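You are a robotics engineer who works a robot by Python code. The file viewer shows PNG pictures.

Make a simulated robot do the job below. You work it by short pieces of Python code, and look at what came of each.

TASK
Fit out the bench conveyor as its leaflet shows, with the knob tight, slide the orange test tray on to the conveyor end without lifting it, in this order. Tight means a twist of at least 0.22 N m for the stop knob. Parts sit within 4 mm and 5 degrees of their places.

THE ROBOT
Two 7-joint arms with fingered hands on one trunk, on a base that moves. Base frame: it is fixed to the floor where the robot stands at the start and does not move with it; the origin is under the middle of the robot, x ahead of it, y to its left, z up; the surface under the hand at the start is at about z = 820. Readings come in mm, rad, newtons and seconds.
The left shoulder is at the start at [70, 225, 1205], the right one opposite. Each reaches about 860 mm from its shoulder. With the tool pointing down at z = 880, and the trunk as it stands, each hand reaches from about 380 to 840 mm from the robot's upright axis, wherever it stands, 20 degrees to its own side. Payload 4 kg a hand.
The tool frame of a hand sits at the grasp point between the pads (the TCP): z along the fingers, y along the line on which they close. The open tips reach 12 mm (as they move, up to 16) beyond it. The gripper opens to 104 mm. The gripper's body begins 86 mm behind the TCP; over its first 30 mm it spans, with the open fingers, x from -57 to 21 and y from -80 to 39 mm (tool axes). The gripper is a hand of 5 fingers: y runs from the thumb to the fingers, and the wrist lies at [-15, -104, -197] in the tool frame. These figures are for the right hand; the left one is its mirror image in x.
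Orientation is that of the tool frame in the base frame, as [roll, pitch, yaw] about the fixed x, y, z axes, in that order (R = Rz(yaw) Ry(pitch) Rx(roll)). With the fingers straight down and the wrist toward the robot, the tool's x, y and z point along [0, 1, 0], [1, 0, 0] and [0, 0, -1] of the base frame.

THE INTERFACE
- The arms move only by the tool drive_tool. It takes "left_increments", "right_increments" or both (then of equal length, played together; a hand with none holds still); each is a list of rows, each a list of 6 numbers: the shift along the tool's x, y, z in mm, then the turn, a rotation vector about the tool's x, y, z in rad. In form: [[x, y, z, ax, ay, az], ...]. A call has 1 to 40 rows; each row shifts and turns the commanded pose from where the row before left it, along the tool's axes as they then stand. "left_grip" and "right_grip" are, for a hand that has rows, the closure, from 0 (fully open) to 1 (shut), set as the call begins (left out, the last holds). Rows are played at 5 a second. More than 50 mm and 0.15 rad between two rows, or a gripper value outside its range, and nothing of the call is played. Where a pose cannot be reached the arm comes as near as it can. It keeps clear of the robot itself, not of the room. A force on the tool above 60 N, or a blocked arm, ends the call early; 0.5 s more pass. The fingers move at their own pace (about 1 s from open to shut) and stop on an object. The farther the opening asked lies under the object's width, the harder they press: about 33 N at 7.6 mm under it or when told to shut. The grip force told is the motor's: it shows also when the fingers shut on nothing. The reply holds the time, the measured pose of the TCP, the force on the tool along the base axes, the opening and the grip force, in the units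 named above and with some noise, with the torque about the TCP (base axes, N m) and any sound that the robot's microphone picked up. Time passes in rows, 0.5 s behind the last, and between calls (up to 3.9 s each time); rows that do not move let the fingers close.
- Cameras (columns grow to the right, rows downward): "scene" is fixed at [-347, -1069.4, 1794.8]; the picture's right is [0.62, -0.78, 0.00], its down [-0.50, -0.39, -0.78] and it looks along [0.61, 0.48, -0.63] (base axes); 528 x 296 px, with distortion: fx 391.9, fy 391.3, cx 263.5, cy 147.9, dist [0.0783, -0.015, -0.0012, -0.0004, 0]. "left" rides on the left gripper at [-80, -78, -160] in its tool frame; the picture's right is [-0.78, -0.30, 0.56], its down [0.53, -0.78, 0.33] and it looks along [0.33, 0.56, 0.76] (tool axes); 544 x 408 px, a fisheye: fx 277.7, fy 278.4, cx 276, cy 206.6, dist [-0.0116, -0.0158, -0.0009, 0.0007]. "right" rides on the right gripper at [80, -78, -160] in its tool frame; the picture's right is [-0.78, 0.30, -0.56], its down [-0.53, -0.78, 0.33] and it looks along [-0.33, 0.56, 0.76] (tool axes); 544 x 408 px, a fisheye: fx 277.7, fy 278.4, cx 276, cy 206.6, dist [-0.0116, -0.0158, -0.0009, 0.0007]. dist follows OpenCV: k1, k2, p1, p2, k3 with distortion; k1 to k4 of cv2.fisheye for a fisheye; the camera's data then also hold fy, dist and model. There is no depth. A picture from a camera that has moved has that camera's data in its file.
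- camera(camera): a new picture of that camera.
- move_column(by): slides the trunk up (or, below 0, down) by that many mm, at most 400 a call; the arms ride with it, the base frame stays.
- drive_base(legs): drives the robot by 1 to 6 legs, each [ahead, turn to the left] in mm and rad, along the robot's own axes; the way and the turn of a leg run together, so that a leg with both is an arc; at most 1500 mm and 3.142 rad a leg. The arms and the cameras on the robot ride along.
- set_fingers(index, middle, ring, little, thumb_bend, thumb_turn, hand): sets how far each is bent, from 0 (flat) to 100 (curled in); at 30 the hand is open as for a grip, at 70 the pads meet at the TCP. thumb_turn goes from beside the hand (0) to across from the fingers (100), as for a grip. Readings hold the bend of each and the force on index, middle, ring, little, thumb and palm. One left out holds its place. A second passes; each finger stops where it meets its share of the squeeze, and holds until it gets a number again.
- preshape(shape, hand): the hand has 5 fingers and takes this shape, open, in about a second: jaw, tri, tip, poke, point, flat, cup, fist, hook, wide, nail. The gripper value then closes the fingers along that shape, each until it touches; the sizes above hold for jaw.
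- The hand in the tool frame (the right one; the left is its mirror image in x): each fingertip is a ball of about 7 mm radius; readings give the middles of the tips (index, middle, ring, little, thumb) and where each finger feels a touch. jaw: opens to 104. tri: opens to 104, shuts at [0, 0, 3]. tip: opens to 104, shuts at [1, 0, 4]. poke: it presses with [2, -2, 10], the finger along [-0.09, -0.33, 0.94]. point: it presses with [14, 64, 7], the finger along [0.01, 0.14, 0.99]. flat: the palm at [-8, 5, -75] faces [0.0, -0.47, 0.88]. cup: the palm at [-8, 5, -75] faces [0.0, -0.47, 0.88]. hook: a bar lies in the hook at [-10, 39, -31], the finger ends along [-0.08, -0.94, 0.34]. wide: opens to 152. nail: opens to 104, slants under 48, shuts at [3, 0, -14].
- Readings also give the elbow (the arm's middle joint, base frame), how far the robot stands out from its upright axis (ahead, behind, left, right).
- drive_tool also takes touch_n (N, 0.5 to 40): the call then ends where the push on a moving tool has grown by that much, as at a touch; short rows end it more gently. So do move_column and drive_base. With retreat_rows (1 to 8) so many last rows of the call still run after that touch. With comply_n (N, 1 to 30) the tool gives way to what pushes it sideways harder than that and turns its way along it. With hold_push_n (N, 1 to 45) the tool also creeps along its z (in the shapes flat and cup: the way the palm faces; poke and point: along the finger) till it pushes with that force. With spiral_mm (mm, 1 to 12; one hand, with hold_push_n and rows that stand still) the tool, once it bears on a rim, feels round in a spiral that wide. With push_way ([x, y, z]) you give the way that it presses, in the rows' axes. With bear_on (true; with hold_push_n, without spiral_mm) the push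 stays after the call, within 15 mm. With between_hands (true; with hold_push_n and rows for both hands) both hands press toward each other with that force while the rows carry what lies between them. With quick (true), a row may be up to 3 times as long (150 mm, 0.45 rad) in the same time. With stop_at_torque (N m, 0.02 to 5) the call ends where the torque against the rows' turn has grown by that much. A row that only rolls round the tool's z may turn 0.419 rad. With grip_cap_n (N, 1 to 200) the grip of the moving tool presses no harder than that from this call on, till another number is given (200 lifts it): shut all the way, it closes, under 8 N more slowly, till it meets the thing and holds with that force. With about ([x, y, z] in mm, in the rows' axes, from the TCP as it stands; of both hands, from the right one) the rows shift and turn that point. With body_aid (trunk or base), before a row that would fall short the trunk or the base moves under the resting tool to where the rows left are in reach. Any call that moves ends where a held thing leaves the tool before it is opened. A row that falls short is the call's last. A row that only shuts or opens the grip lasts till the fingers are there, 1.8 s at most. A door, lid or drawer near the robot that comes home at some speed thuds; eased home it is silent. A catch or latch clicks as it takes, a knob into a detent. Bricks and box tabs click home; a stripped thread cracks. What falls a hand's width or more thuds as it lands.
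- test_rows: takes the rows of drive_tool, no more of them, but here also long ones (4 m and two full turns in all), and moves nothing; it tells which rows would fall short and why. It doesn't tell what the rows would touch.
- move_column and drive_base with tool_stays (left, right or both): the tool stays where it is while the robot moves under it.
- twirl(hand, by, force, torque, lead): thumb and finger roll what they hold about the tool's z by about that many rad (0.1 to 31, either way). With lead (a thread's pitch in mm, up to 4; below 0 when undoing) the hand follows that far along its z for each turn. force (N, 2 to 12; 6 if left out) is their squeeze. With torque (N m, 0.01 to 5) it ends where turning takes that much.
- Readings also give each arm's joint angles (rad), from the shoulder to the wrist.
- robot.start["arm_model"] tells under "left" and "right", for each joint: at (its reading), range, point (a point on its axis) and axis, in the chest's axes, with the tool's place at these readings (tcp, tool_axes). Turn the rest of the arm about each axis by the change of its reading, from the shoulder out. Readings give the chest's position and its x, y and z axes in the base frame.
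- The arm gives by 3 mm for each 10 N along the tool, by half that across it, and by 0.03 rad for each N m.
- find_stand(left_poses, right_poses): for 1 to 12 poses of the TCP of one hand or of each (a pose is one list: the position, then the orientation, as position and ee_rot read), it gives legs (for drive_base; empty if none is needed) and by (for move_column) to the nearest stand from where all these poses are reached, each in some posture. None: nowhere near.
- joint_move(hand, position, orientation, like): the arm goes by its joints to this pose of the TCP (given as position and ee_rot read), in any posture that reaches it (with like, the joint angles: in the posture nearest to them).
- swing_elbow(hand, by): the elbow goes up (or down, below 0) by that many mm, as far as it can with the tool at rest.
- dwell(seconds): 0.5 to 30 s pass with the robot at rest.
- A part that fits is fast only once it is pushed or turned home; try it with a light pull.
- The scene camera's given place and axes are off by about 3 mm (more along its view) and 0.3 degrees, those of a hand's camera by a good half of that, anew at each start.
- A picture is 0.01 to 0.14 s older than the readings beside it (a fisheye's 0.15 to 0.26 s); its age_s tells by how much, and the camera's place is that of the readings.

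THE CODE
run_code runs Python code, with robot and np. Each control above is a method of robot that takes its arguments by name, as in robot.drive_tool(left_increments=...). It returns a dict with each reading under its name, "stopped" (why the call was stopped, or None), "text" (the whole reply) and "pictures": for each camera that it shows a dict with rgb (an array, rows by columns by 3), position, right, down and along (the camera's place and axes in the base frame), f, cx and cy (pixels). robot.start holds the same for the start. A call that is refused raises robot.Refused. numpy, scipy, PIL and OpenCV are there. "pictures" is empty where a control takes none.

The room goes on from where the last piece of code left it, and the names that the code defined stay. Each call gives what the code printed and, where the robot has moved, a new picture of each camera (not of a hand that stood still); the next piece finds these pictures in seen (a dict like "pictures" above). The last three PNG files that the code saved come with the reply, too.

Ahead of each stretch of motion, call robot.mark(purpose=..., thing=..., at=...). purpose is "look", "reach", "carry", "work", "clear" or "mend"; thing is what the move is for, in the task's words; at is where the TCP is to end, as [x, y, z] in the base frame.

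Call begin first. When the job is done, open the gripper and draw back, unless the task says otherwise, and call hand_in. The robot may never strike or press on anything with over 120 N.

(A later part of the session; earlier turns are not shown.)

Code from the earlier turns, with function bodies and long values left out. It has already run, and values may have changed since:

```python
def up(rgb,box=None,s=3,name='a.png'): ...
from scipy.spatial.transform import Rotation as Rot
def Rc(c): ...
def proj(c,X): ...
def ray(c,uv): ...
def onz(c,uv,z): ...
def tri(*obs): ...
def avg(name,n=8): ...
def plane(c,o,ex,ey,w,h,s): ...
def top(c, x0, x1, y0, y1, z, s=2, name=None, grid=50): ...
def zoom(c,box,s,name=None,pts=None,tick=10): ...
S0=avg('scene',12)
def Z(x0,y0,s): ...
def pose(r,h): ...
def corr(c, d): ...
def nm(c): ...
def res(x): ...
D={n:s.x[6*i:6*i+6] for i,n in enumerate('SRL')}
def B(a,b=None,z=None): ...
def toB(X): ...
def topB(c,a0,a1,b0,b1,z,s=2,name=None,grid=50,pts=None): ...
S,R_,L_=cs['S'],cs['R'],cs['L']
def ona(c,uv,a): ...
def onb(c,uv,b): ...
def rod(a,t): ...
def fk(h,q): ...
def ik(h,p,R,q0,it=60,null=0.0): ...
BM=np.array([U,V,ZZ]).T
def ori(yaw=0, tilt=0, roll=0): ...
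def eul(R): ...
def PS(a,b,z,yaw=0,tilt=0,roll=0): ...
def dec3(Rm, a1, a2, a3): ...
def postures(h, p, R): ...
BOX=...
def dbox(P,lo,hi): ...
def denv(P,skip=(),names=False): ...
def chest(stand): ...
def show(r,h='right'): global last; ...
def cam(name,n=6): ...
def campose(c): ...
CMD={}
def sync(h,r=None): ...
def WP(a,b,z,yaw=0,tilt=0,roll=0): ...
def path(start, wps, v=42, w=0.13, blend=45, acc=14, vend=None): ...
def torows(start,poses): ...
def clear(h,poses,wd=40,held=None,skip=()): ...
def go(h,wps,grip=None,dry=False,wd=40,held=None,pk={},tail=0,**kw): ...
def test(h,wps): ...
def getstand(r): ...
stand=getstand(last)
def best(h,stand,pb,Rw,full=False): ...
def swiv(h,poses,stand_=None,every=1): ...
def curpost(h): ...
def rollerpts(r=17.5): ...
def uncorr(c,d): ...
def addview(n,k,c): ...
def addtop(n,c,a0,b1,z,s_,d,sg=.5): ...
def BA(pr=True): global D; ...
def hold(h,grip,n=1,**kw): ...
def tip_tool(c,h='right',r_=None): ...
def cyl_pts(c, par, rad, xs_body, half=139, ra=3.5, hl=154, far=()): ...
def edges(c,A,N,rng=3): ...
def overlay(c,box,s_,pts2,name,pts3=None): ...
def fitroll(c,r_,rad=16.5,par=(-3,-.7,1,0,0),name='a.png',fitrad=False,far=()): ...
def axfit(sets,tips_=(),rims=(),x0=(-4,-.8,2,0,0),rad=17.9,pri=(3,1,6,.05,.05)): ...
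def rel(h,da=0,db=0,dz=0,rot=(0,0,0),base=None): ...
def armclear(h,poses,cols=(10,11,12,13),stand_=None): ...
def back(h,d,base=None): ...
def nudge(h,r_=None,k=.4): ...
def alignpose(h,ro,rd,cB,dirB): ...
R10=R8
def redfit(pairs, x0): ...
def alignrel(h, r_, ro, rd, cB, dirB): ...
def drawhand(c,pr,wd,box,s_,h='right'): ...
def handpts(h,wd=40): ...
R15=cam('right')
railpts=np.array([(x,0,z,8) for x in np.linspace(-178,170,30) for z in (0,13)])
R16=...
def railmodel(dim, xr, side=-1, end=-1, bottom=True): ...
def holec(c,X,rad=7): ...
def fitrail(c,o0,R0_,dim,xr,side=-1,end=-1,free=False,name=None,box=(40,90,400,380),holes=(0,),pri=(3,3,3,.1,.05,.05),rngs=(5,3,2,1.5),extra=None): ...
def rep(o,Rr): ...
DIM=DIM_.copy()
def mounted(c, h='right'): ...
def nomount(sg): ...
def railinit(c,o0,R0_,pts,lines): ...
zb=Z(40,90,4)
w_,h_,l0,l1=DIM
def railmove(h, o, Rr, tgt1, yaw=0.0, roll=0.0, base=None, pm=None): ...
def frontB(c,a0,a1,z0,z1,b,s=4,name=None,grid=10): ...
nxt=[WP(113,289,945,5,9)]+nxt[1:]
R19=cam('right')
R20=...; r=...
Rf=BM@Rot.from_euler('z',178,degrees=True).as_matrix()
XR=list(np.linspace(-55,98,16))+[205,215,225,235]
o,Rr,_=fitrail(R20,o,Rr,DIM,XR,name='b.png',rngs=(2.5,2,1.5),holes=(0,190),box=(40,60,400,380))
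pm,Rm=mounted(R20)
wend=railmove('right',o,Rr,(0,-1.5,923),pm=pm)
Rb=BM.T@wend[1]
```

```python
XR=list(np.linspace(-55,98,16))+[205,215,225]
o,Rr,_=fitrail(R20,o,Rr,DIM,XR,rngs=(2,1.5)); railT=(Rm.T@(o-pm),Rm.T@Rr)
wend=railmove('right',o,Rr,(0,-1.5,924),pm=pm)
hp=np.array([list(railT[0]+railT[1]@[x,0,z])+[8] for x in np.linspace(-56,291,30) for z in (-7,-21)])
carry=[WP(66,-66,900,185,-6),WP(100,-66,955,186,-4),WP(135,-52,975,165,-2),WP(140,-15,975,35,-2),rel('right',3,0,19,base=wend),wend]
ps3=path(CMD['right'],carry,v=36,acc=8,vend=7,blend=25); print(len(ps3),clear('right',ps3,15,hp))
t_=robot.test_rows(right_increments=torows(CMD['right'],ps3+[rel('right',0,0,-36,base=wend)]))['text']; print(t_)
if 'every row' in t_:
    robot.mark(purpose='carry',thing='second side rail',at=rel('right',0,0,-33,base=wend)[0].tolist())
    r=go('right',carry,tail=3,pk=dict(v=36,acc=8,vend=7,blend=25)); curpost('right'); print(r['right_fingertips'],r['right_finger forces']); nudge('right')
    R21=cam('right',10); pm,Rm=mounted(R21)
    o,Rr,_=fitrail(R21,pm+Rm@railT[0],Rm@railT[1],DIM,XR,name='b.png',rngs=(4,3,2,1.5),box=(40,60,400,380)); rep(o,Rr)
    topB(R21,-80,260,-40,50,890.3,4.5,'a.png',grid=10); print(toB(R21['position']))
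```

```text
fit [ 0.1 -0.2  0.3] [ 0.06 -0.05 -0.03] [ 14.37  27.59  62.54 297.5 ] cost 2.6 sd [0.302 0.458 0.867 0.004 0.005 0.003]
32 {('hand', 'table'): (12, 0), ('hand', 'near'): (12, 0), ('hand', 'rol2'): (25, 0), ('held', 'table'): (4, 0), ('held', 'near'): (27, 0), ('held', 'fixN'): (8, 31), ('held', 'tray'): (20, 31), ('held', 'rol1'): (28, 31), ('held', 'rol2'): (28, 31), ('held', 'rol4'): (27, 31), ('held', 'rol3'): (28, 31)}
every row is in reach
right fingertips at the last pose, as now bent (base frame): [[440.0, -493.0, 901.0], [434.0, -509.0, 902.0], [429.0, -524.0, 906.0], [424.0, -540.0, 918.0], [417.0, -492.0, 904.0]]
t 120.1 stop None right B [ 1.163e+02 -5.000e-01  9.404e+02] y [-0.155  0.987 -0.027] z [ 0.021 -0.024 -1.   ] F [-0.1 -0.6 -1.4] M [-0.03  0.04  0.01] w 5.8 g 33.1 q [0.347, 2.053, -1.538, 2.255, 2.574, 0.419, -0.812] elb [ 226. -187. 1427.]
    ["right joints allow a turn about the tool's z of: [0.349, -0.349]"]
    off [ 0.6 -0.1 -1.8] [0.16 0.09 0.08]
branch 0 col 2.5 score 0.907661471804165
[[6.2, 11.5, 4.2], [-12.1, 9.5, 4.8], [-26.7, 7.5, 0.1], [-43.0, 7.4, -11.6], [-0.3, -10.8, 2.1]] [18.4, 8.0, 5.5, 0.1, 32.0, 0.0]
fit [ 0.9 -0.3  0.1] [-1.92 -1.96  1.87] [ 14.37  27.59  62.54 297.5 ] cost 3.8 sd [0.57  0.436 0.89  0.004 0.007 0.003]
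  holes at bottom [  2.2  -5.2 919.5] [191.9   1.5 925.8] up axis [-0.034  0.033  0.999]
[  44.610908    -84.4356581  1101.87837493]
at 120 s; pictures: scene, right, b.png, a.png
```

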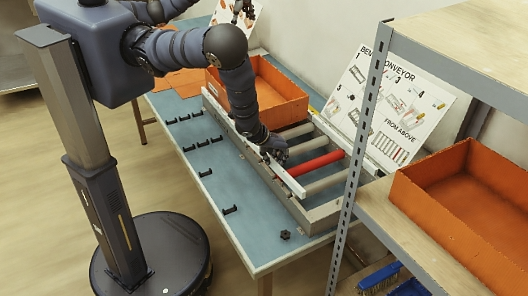

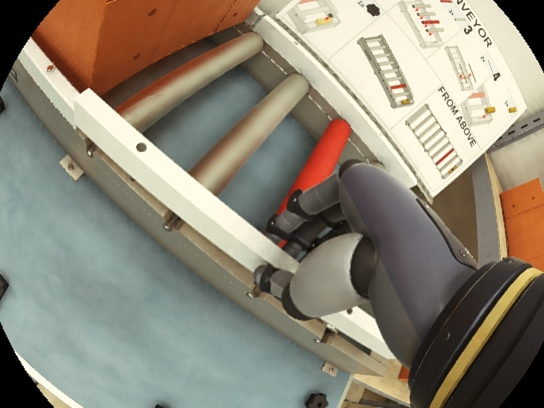

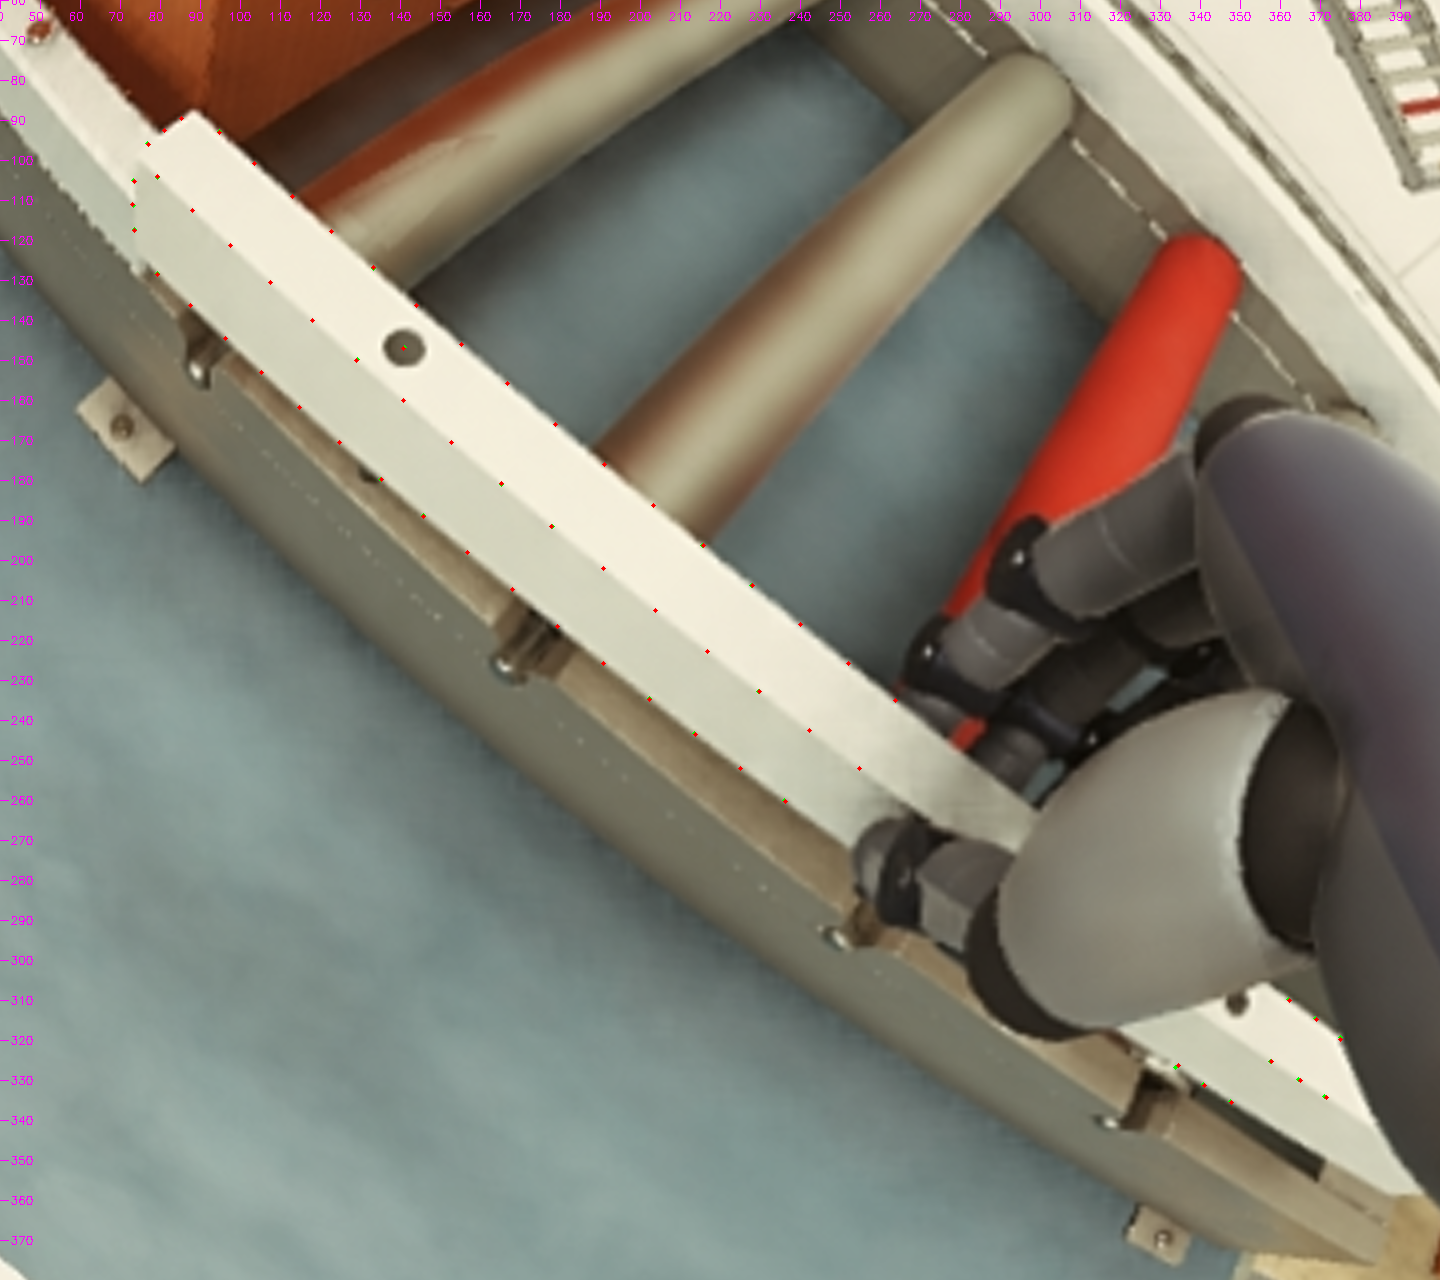

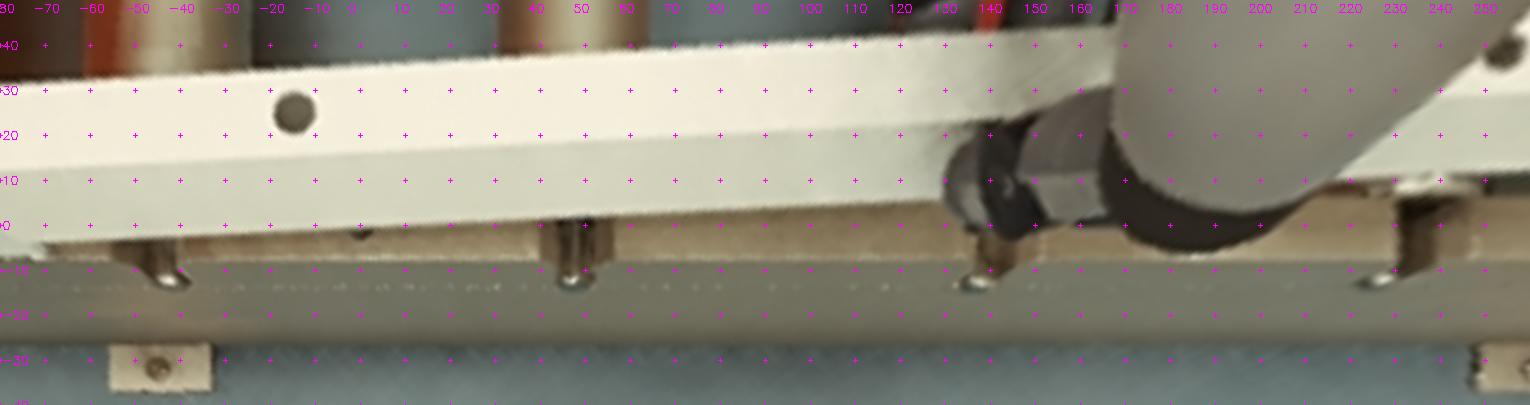

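```python
print(proj(R21,o+Rr@[190,0,0]))
railT=(Rm.T@(o-pm),Rm.T@Rr)
w1=railmove('right',o,Rr,(0.4,-0.9,916),pm=pm)
r=go('right',[w1],tail=2,touch_n=4,pk=dict(v=5,w=0.025,acc=3)); print(r['right_fingertips'],r['right_finger forces'])
R21=cam('right',10); pm,Rm=mounted(R21)
o,Rr,_=fitrail(R21,pm+Rm@railT[0],Rm@railT[1],DIM,XR,name='b.png',rngs=(3,2,1.5),box=(40,60,400,380)); rep(o,Rr)
topB(R21,-80,260,-40,50,890.5,4.5,'a.png',grid=10); print(toB(R21['position']))
```

```text
[348.75994424 309.57603323]
t 121.5 stop None right B [ 1.144e+02 -1.000e-01  9.352e+02] y [-0.124  0.992  0.008] z [-0.015  0.006 -1.   ] F [ 0.2 -0.  -1. ] M [0.02 0.01 0.  ] w 5.8 g 33.4 q [0.424, 2.028, -1.628, 2.239, 2.487, 0.449, -0.73] elb [ 230. -193. 1414.]
    ["right joints allow a turn about the tool's z of: [0.349, -0.349]"]
    off [-0.6  0.7  0.9] [-0.1   0.16  0.2 ]
[[5.4, 11.0, 4.7], [-12.1, 9.5, 4.8], [-28.7, 8.2, -0.8], [-43.0, 7.4, -11.6], [0.3, -12.1, 2.8]] [18.9, 7.6, 5.6, 0.2, 32.2, 0.1]
fit [ 0.3 -0.6  0.4] [ 0.53 -0.44  0.17] [ 14.37  27.59  62.54 297.5 ] cost 3.8 sd [0.479 0.46  0.873 0.004 0.006 0.003]
  holes at bottom [ -0.   -1.4 916.2] [ 1.900e+02 -6.000e-01  9.173e+02] up axis [-0.006 -0.006  1.   ]
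[  45.60503127  -86.80942989 1095.0119599 ]
at 122 s; pictures: scene, right, b.png, a.png
```

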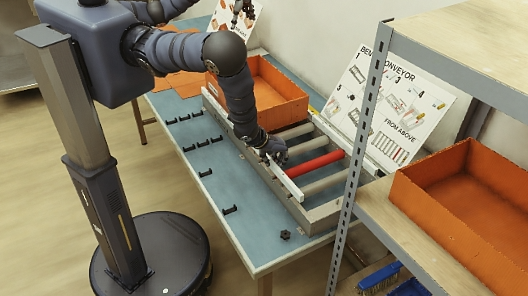

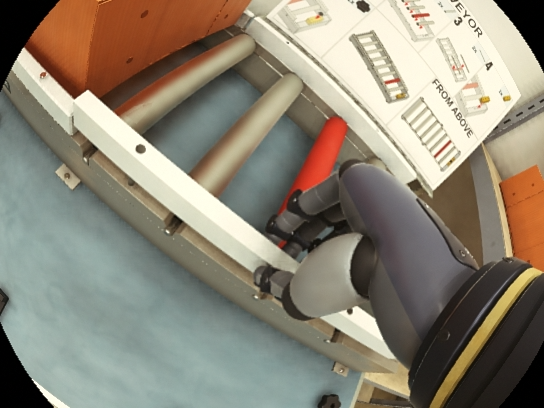

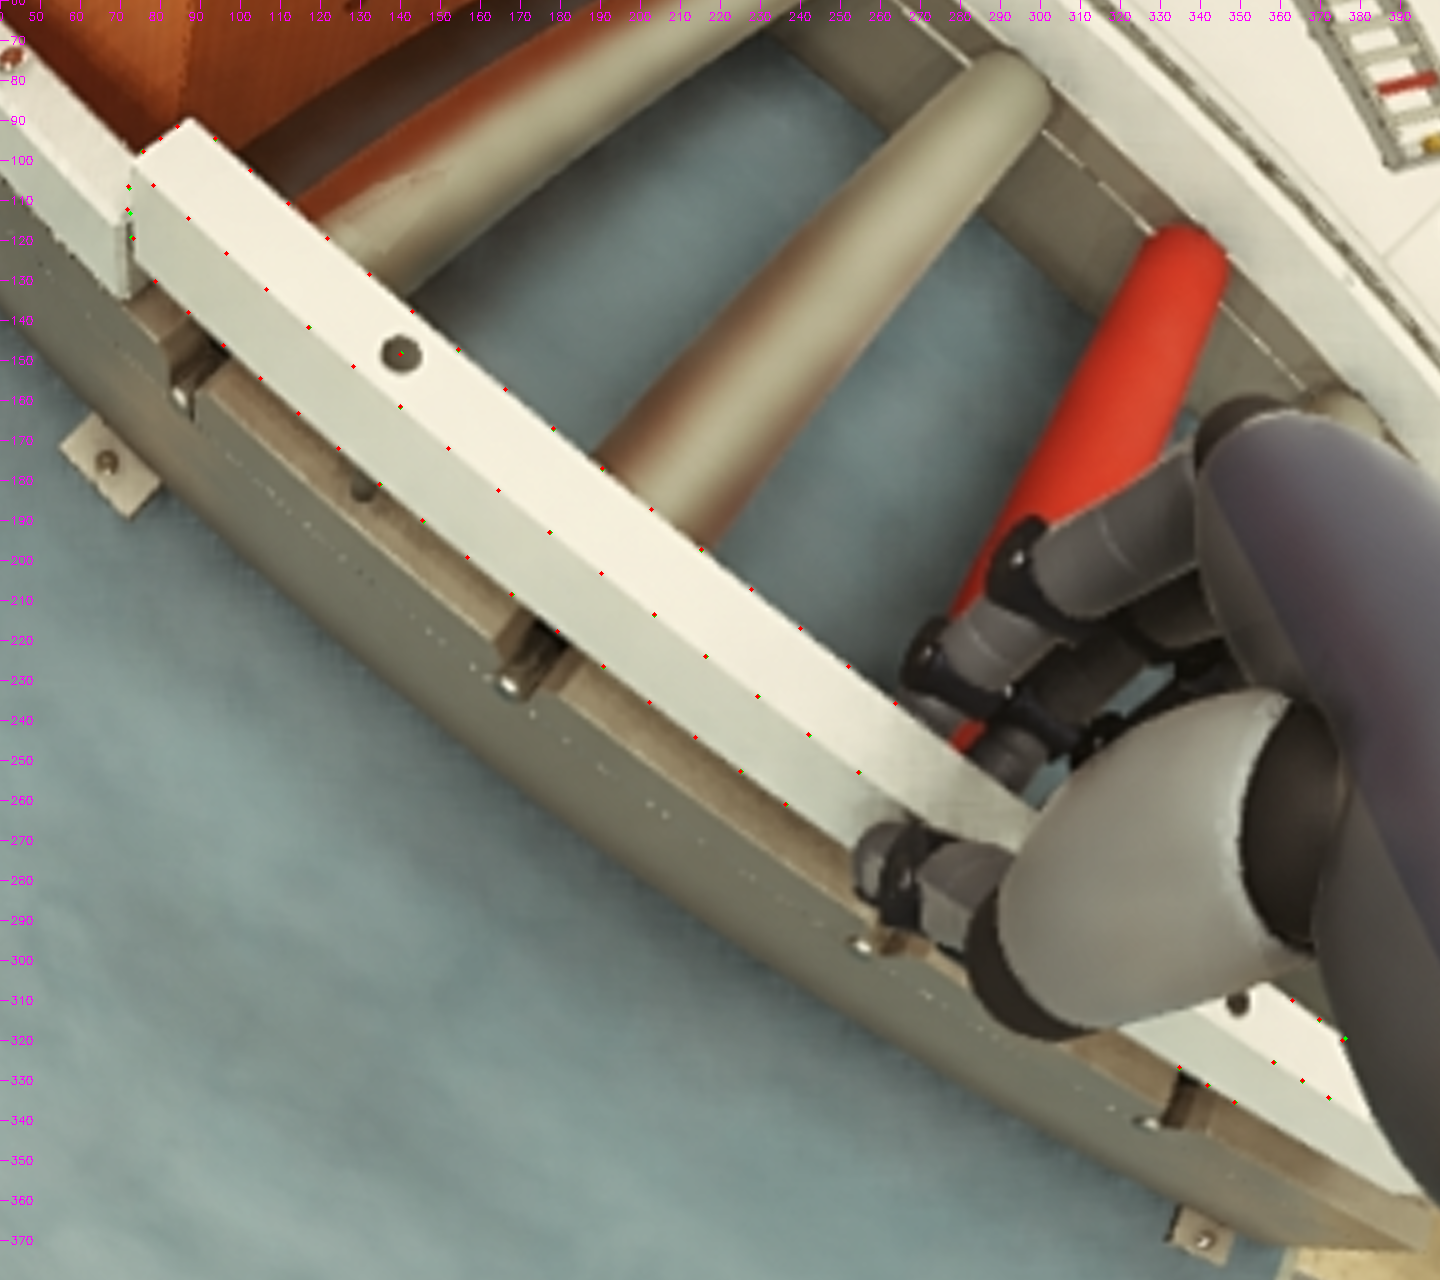

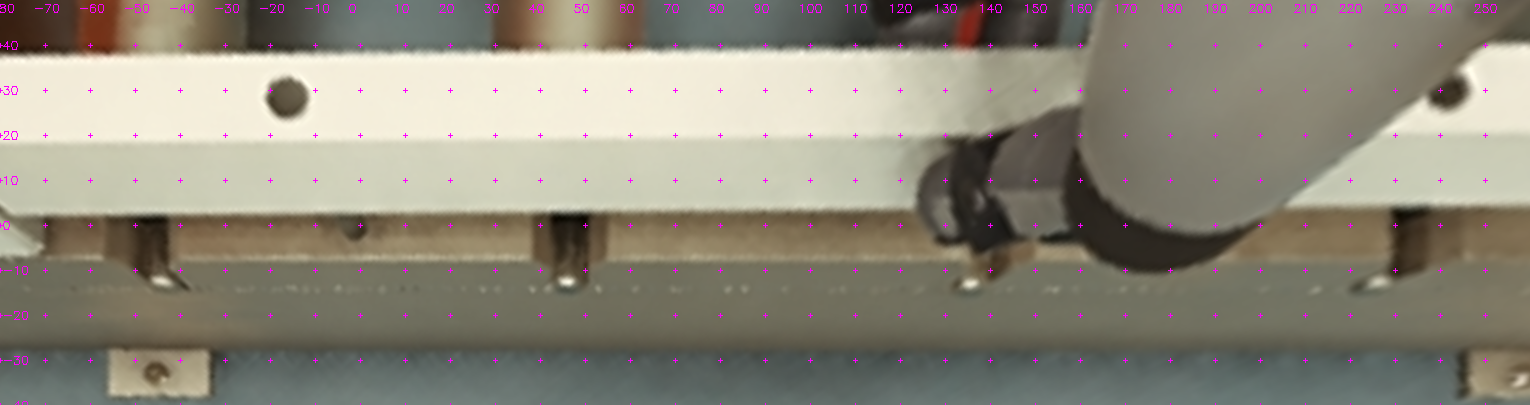

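```python
railT=(Rm.T@(o-pm),Rm.T@Rr)
w1=railmove('right',o,Rr,(-0.9,-0.8,914.5),pm=pm); w2=rel('right',0,0,-27,base=w1)
r=go('right',[w1,w2],touch_n=5,pk=dict(v=3.5,w=0.015,acc=2.5,blend=0)); print(r['right_fingertips'],r['right_finger forces'])
R22=cam('right',10); pm,Rm=mounted(R22)
o,Rr,_=fitrail(R22,pm+Rm@railT[0],Rm@railT[1],DIM,XR,name='b.png',rngs=(3,2,1.5),box=(40,60,400,380)); rep(o,Rr)
frontB(R22,-120,300,860,940,-8.3,3.6,'a.png');
```

```text
t 124.0 stop stopped in row 10 (right hand): the force on the tool changed by as much as was asked; the commanded pose now lies on the row's line, as far along as the tool got right B [1.148e+02 4.000e-01 9.088e+02] y [-0.116  0.993  0.002] z [-0.017 -0.    -1.   ] F [-1.  -0.3 -1.2] M [-0.04  0.01  0.  ] w 5.8 g 32.6 q [0.414, 1.948, -1.651, 2.189, 2.471, 0.485, -0.714] elb [ 234. -178. 1395.]
    ["right joints allow a turn about the tool's z of: [0.349, -0.175]", "stopped in row 10 (right hand): the force on the tool changed by as much as was asked; the commanded pose now lies on the row's line, as far along as the tool got"]
[[5.4, 11.0, 4.7], [-12.1, 9.5, 4.8], [-28.7, 8.2, -0.8], [-43.0, 7.4, -11.6], [0.3, -12.1, 2.8]] [18.8, 7.6, 5.6, 0.0, 32.1, 0.0]
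fit [ 0.  -0.3  0.4] [-0.27 -0.11 -0.07] [ 14.37  27.59  62.54 297.5 ] cost 4.6 sd [0.457 0.458 0.889 0.004 0.006 0.003]
  holes at bottom [3.000e-01 3.000e-01 8.912e+02] [ 1.903e+02 -6.000e-01  8.921e+02] up axis [-0.004  0.002  1.   ]
at 124 s; pictures: scene, right, b.png, a.png
```

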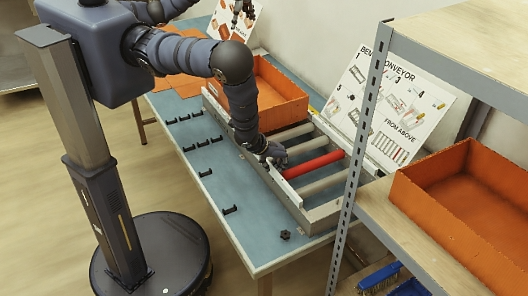

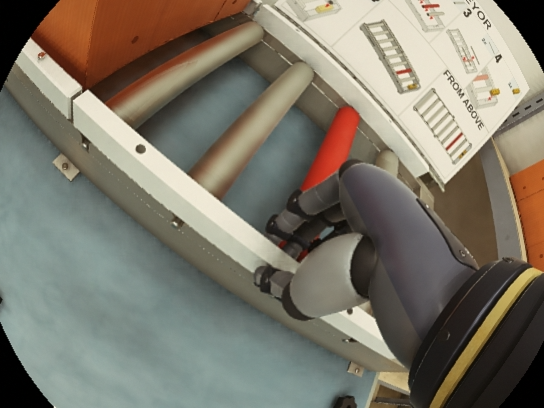

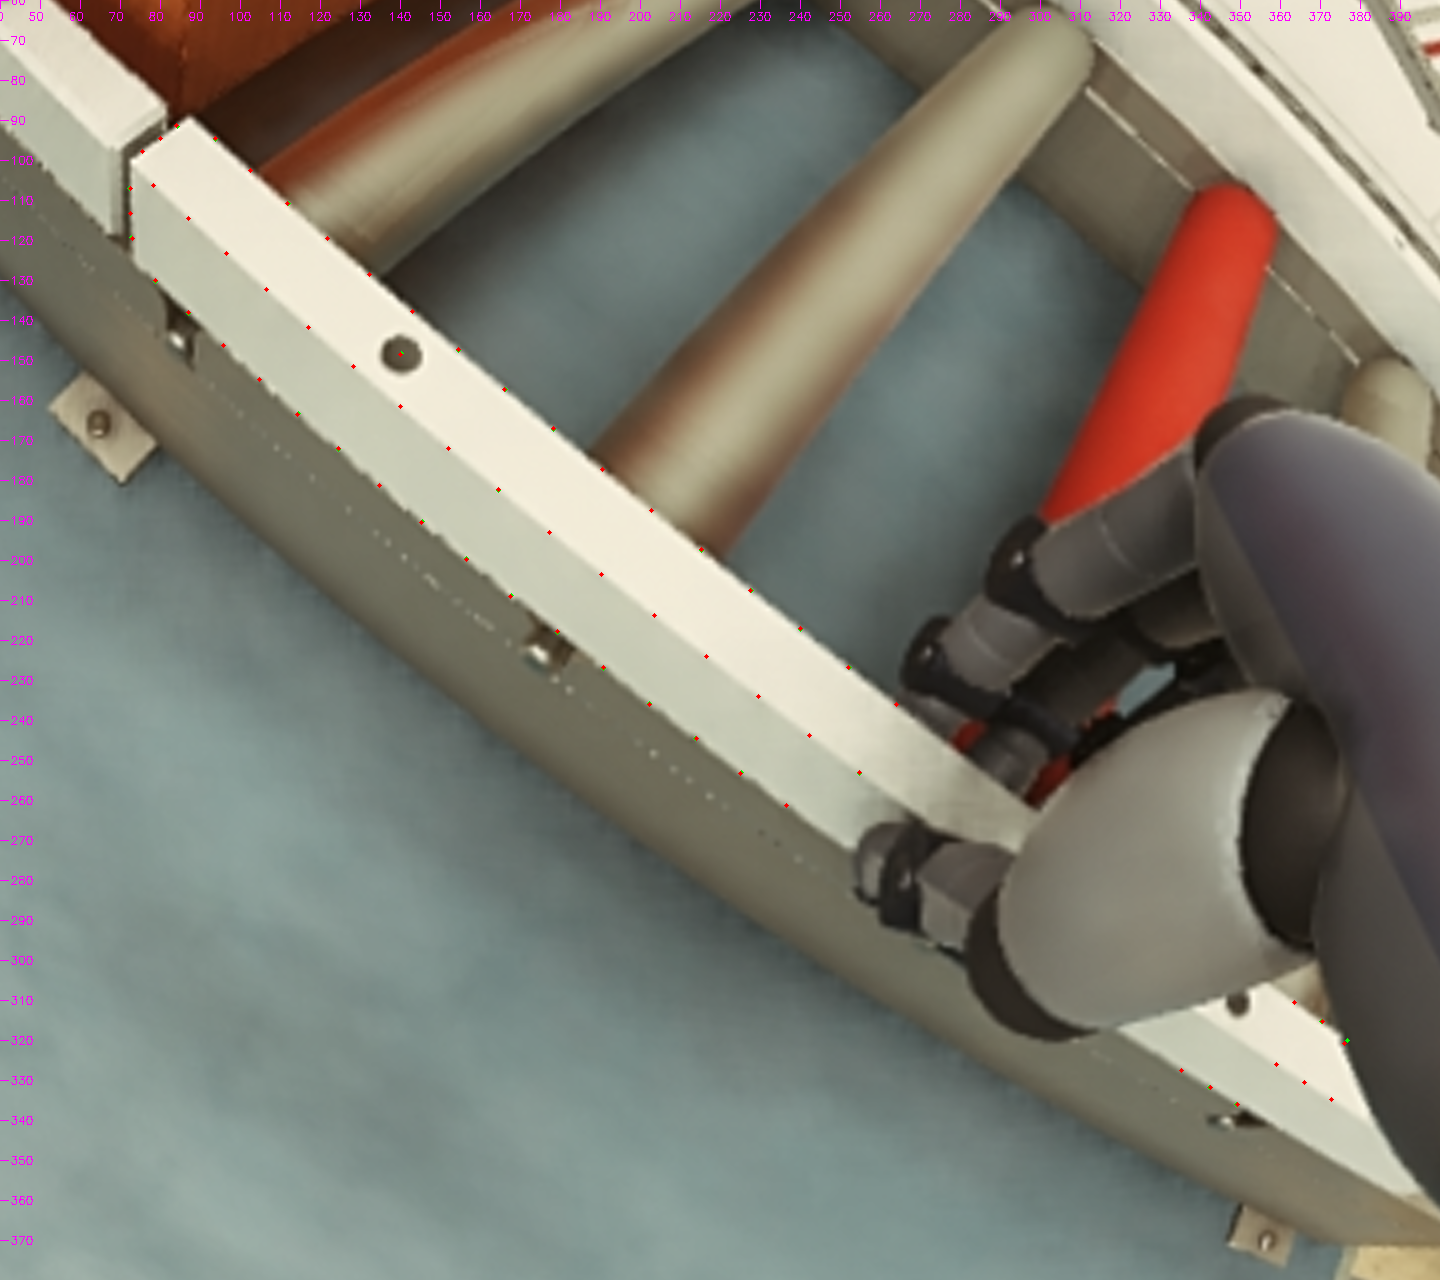

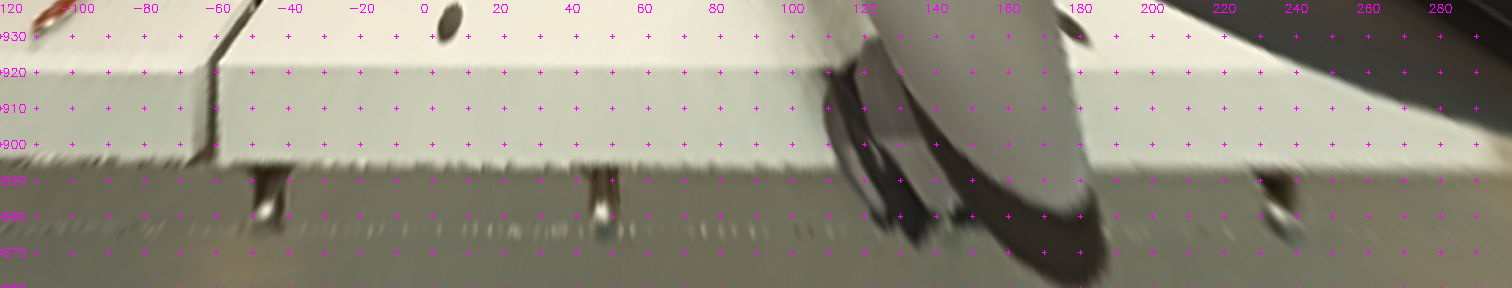

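```python
for n,c in (('R15',R15),('R16',R16),('R21',R21),('R22',R22),('R10',R10),('R0',R_)): print(n,toB(c['position']).round())
zoom(R16,(410,30,544,290),5,'a.png'); zoom(R15,(400,30,544,290),5,'b.png'); zoom(R22,(410,90,544,290),6,'c.png');
```

```text
R15 [  17. -209. 1025.]
R16 [  18. -210.  981.]
R21 [  46.  -87. 1095.]
R22 [  46.  -85. 1070.]
R10 [ 281.   61. 1091.]
R0 [  20. -171. 1254.]
at 124 s; pictures: a.png, b.png, c.png
```

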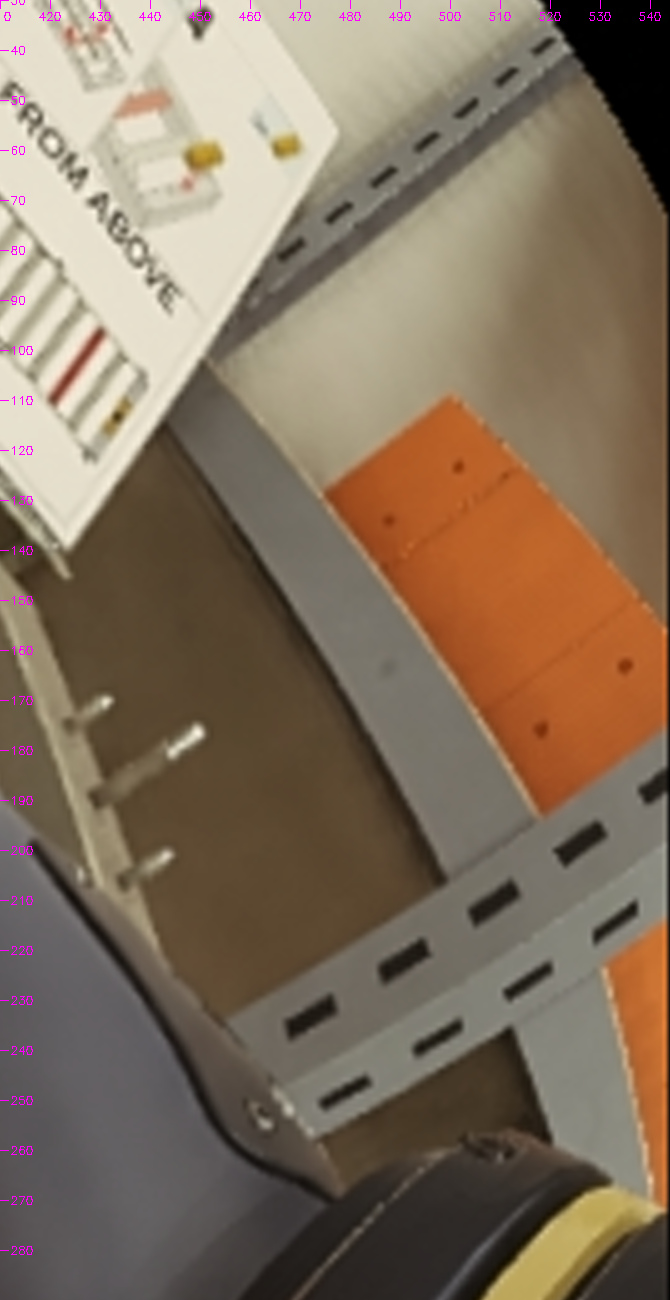

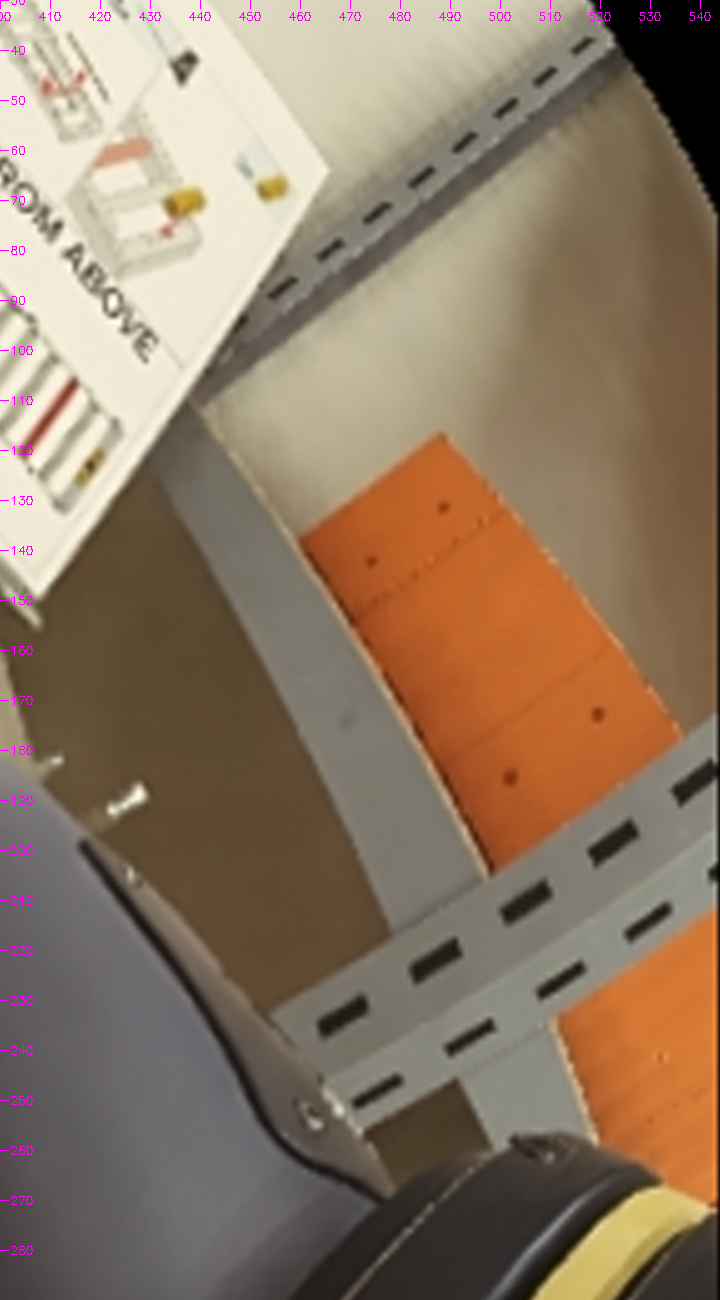

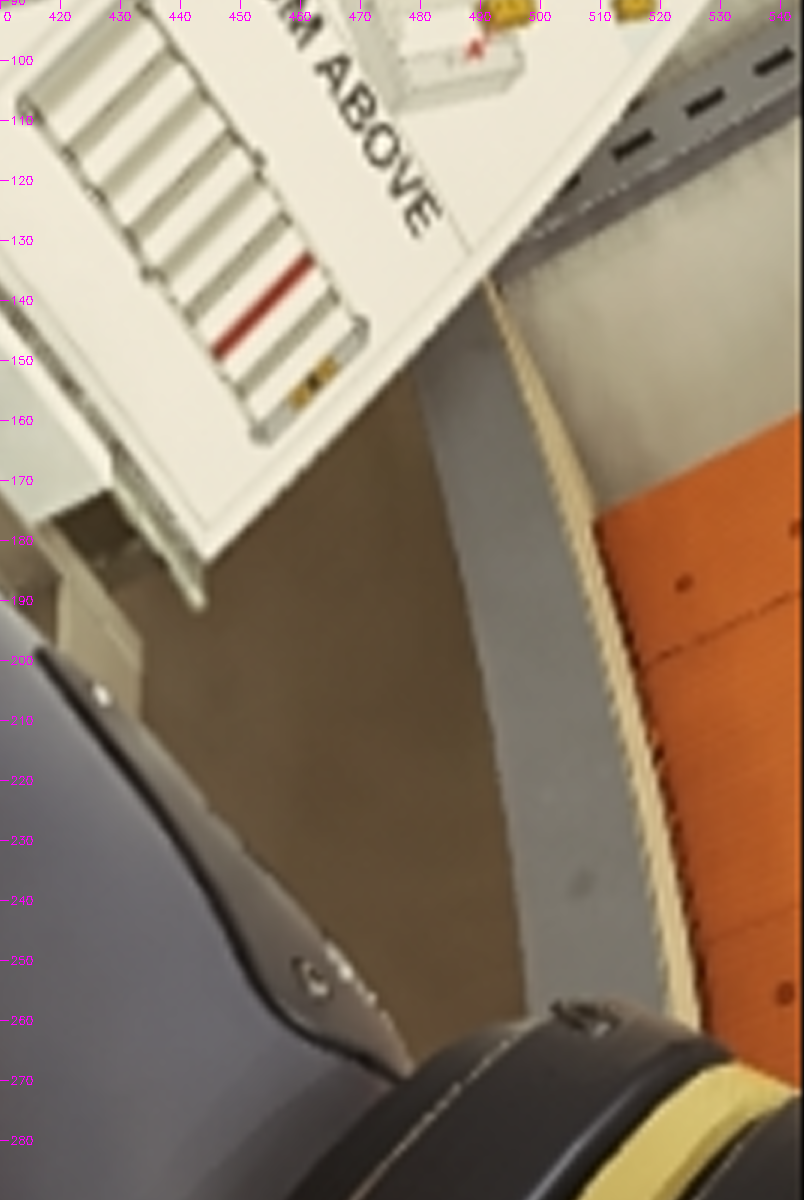

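```python
za=Z(410,30,5); zs=Z(320,0,4); Sx=corr(S0,D['S'])
def vline(*obs):
    A=np.zeros((2,2)); b=np.zeros(2)
    for c,uv in obs:
        d=(BM.T@ray(c,uv))[:2]; d/=np.linalg.norm(d); M=np.eye(2)-np.outer(d,d); A+=M; b+=M@toB(c['position'])[:2]
    return np.linalg.solve(A,b).round(1)
print('post corner',vline((R16,za(480,972)),(Sx,zs(170,480))),vline((R16,za(300,1080)),(Sx,zs(98,780))))
print('post front right',vline((R16,za(512,1028)),(Sx,zs(207,480))))
for a_ in (400,410,420):
    print(a_,'post back edge',ona(R16,za(445,885),a_),'beam top',ona(R16,za(543,815),a_),ona(R16,za(325,495),a_),'beam bottom',ona(R16,za(445,885),a_),ona(R16,za(300,610),a_),'S board edge',ona(Sx,(375,183),a_))
print('stud tip',ona(R16,za(203,731),338),'pins',ona(R16,za(172,855),338),ona(R16,za(112,700),338),'stud base',ona(R16,za(97,795),338),ona(R16,za(125,880),338))
print(toB(tri((R16,za(203,731)),(R10,proj(R10,B(351.5,170,890))))[0]))
print('shelf tray corner',toB(tri((R16,za(453,396)),(Sx,zs(597,548)))[0]))
zoom(R10,(140,345,280,408),10,'a.png'); zoom(R19,(0,70,50,125),16,'b.png'); zoom(R20,(0,25,60,85),16,'c.png');
```

```text
post corner [418.   59.3] [412.   55.3]
post front right [449.5  53.6]
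400 post back edge [400.  84. 986.] beam top [ 400.   85. 1029.] [ 400.  288. 1029.] beam bottom [400.  84. 986.] [400. 237. 990.] S board edge [400. 179. 997.]
410 post back edge [410.  91. 986.] beam top [ 410.   92. 1030.] [ 410.  301. 1030.] beam bottom [410.  91. 986.] [410. 249. 990.] S board edge [ 410.  166. 1012.]
420 post back edge [420.  99. 986.] beam top [ 420.  100. 1032.] [ 420.  314. 1032.] beam bottom [420.  99. 986.] [420. 261. 990.] S board edge [ 420.  154. 1027.]
stud tip [338. 143. 937.] pins [338. 103. 910.] [338. 184. 911.] stud base [338. 146. 892.] [338. 105. 892.]
[336.23692047 143.51456123 936.8       ]
shelf tray corner [ 482.9923719   396.31989637 1136.5       ]
at 124 s; pictures: a.png, b.png, c.png
```

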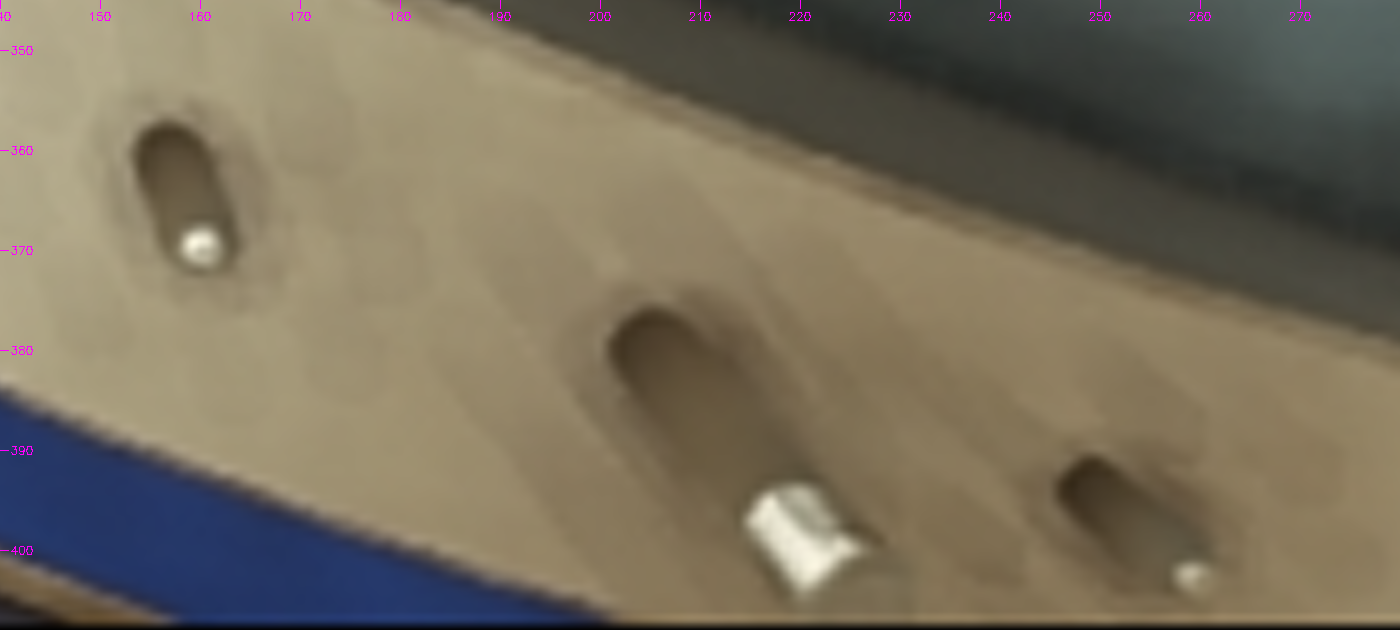

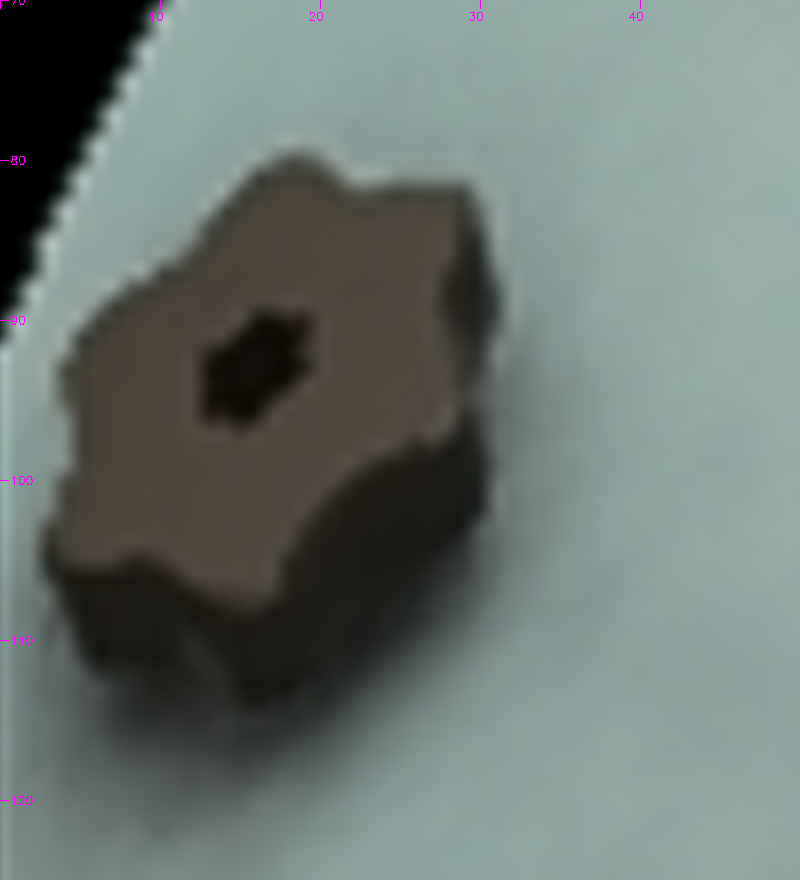

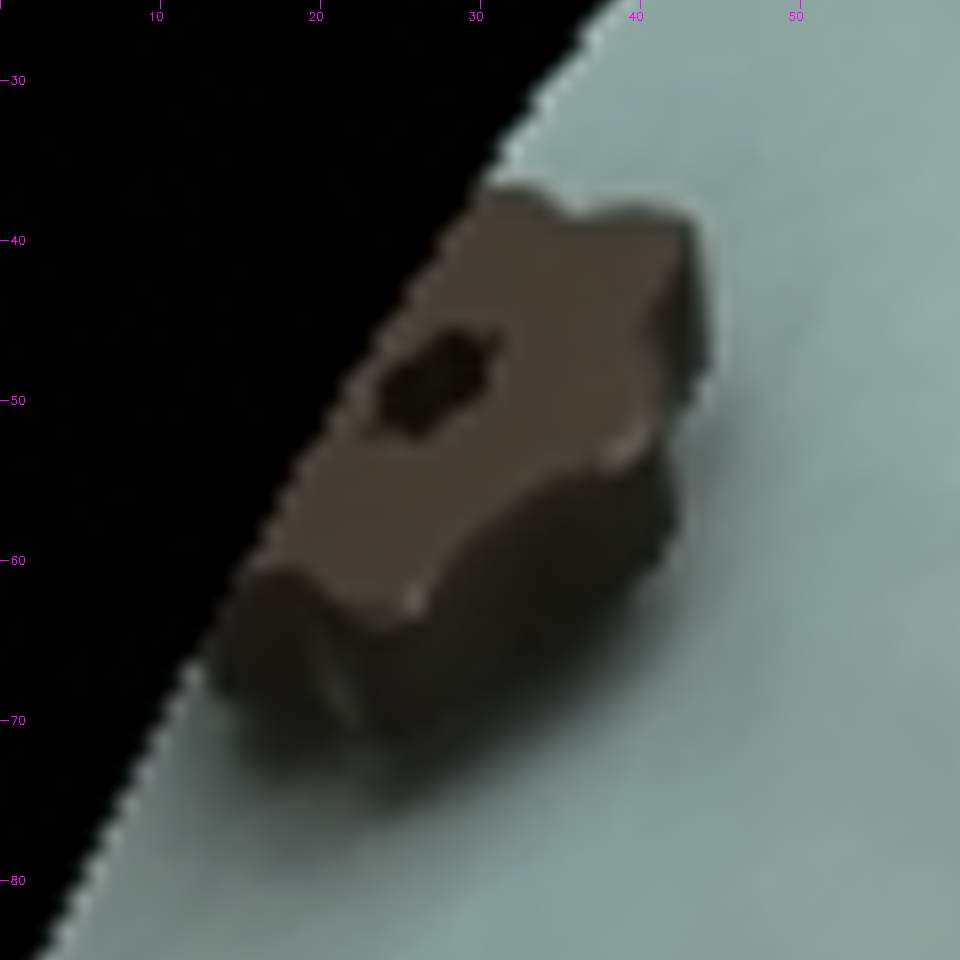

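```python
BOX['post']=([412,54,0],[452,96,1500]); BOX['shelf']=([415,56,984],[1200,490,1032]); BOX['shtray']=([478,125,1030],[900,400,1140]); BOX['shtop']=([415,55,1430],[1200,490,1500])
BOX['railN']=([-63,-8.5,890],[298,6,918]); BOX['leafside']=([-70,330,820],[-30,480,930]); BOX['stud']=([334,142,890],[342,150,937])
for dz in (100,60,30,0,-30):
    sd=stand[:3]+(dz,)
    print(dz,' '.join('%s %.1f'%(k,max(-1,best('right',sd,*j)[0])) for k,j in {'stop-12':((-164,366,839),ori(0,-12)),'stop-18':((-164,366,839),ori(0,-18)),'place':((338,150,909),ori(-90,0)),'knob':((322,-69,829),ori(0)),'knob-45':((322,-69,829),ori(-45)),'kP-30':((338,146,930),ori(-30)),'kP-90':((338,146,930),ori(-90)),'kP-120':((338,146,930),ori(-120))}.items()))
sd=stand[:3]+(0,)
for t in (-10,-14,-18):
    pz=[WP(-164,366,z,0,t) for z in (839,870,900,950,1000,1040)]
    print(t,clear('right',pz,50),armclear('right',pz,cols=(1,3,5,7,9,11),stand_=sd))
swiv('right',[WP(-164,366,z,0,-14) for z in (839,900,1040)]+[WP(0,250,1050,-20,-10),WP(250,160,1010,-70,0),WP(338,150,960,-90,0),WP(338,150,909,-90,0)],sd)
```

```text
100 stop-12 0.2 stop-18 -0.0 place 2.6 knob 2.5 knob-45 1.9 kP-30 1.6 kP-90 3.0 kP-120 1.9
60 stop-12 0.2 stop-18 0.4 place 3.0 knob 2.6 knob-45 1.6 kP-30 1.6 kP-90 2.8 kP-120 2.3
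30 stop-12 0.2 stop-18 0.6 place 2.8 knob 2.4 knob-45 1.9 kP-30 1.6 kP-90 2.6 kP-120 2.4
0 stop-12 0.2 stop-18 0.6 place 2.6 knob 2.4 knob-45 1.9 kP-30 1.6 kP-90 2.5 kP-120 2.6
-30 stop-12 0.2 stop-18 0.6 place 2.5 knob 2.5 knob-45 1.7 kP-30 1.6 kP-90 2.5 kP-120 2.7
-10 {('hand', 'table'): (2, 0), ('hand', 'far'): (15, 0), ('hand', 'fixF'): (15, 0), ('hand', 'tray'): (0, 0)} {1: (9, 'tray', 0), 3: (9, 'tray', 0), 5: (9, 'tray', 0), 7: (9, 'tray', 0), 9: (9, 'tray', 0), 11: (9, 'tray', 0)}
-14 {('hand', 'table'): (0, 0), ('hand', 'far'): (19, 0), ('hand', 'fixF'): (19, 0), ('hand', 'tray'): (12, 0)} {1: (19, 'tray', 0), 3: (19, 'tray', 0), 5: (19, 'tray', 0), 7: (19, 'tray', 0), 9: (19, 'tray', 0), 11: (14, 'tray', 0)}
-18 {('hand', 'table'): (-2, 0), ('hand', 'far'): (21, 0), ('hand', 'fixF'): (21, 1), ('hand', 'tray'): (24, 0)} {1: (31, 'tray', 0), 3: (31, 'tray', 0), 5: (31, 'tray', 0), 7: (28, 'tray', 0), 9: (23, 'tray', 0), 11: (18, 'tray', 0)}
 0 [-164.  366.  839.] 594  2|....----------..........---------... 3|....----------..........---------...
 1 [-164.  366.  900.] 582  2|.....+########-........-++++++++-... 3|.....+########-........-++++++++-...
 2 [-164.  366. 1040.] 577  0|.....-.............................. 1|.....-.............................. 2|.....-#########+-....---++++++++--.. 3|.....-#########+++++++#++++++++++-..
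 3 [   0.  250. 1050.] 446  0|...-+####........................... 1|...-+####........................... 2|........+###+--.......-+++----++++-. 3|........+###+--.......-+++----++++-.
 4 [ 250.  160. 1010.] 433  0|.-++#######+--...................... 1|.-++#######+--...................... 2|++-.......-+--....---...---+++++.+#+ 3|++-.......-+---------...+########+++
 5 [338. 150. 960.] 500  0|++#########+-.....................-- 1|++#########+-.....................-- 2|++--......#++-...-+-----------+####+ 3|++--......#+++---++-----+#######-.++
 6 [338. 150. 909.] 508  0|+########+---....................--+ 1|+########+---.....................-+ 2|-----....+#+-....-+---..------+###++ 3|-----....+##+++++++---..-+######-.++
at 124 s; pictures: none, as the robot has not moved
```

```python
nudge('right')
nxt=[WP(114,3,965,6,0),WP(30,150,1060,3,-6),WP(-150,335,1075,0,-14),WP(-164,366,1020,0,-15),WP(-164,366,957,0,-15)]
ps_=go('right',nxt,dry=True,wd=50,pk=dict(blend=35)); print(armclear('right',ps_,cols=(1,3,5,7,9,11)))
```

```text
18 rows {('hand', 'near'): (26, 0), ('hand', 'rol3'): (12, 0), ('hand', 'railN'): (14, 0)}
right hand would fall short: row 8, 9, 10, 11, 12, 13, 14 (row 8: joint 2, 5 at its end (1 is at the shoulder); short by 29.0 mm and 0.017 rad; another posture of the arm reaches the last pose; with body_aid the robot looks for a place from which the rows are in reach)
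right fingertips at the last pose, as now bent (base frame): [[883.0, -375.0, 952.0], [875.0, -391.0, 952.0], [869.0, -406.0, 957.0], [865.0, -420.0, 968.0], [861.0, -372.0, 960.0]]
{1: (113, 'leaf', 17), 3: (113, 'leaf', 17), 5: (113, 'leaf', 17), 7: (113, 'leaf', 17), 9: (113, 'leaf', 17), 11: (113, 'leaf', 17)}
at 124 s; pictures: scene
```

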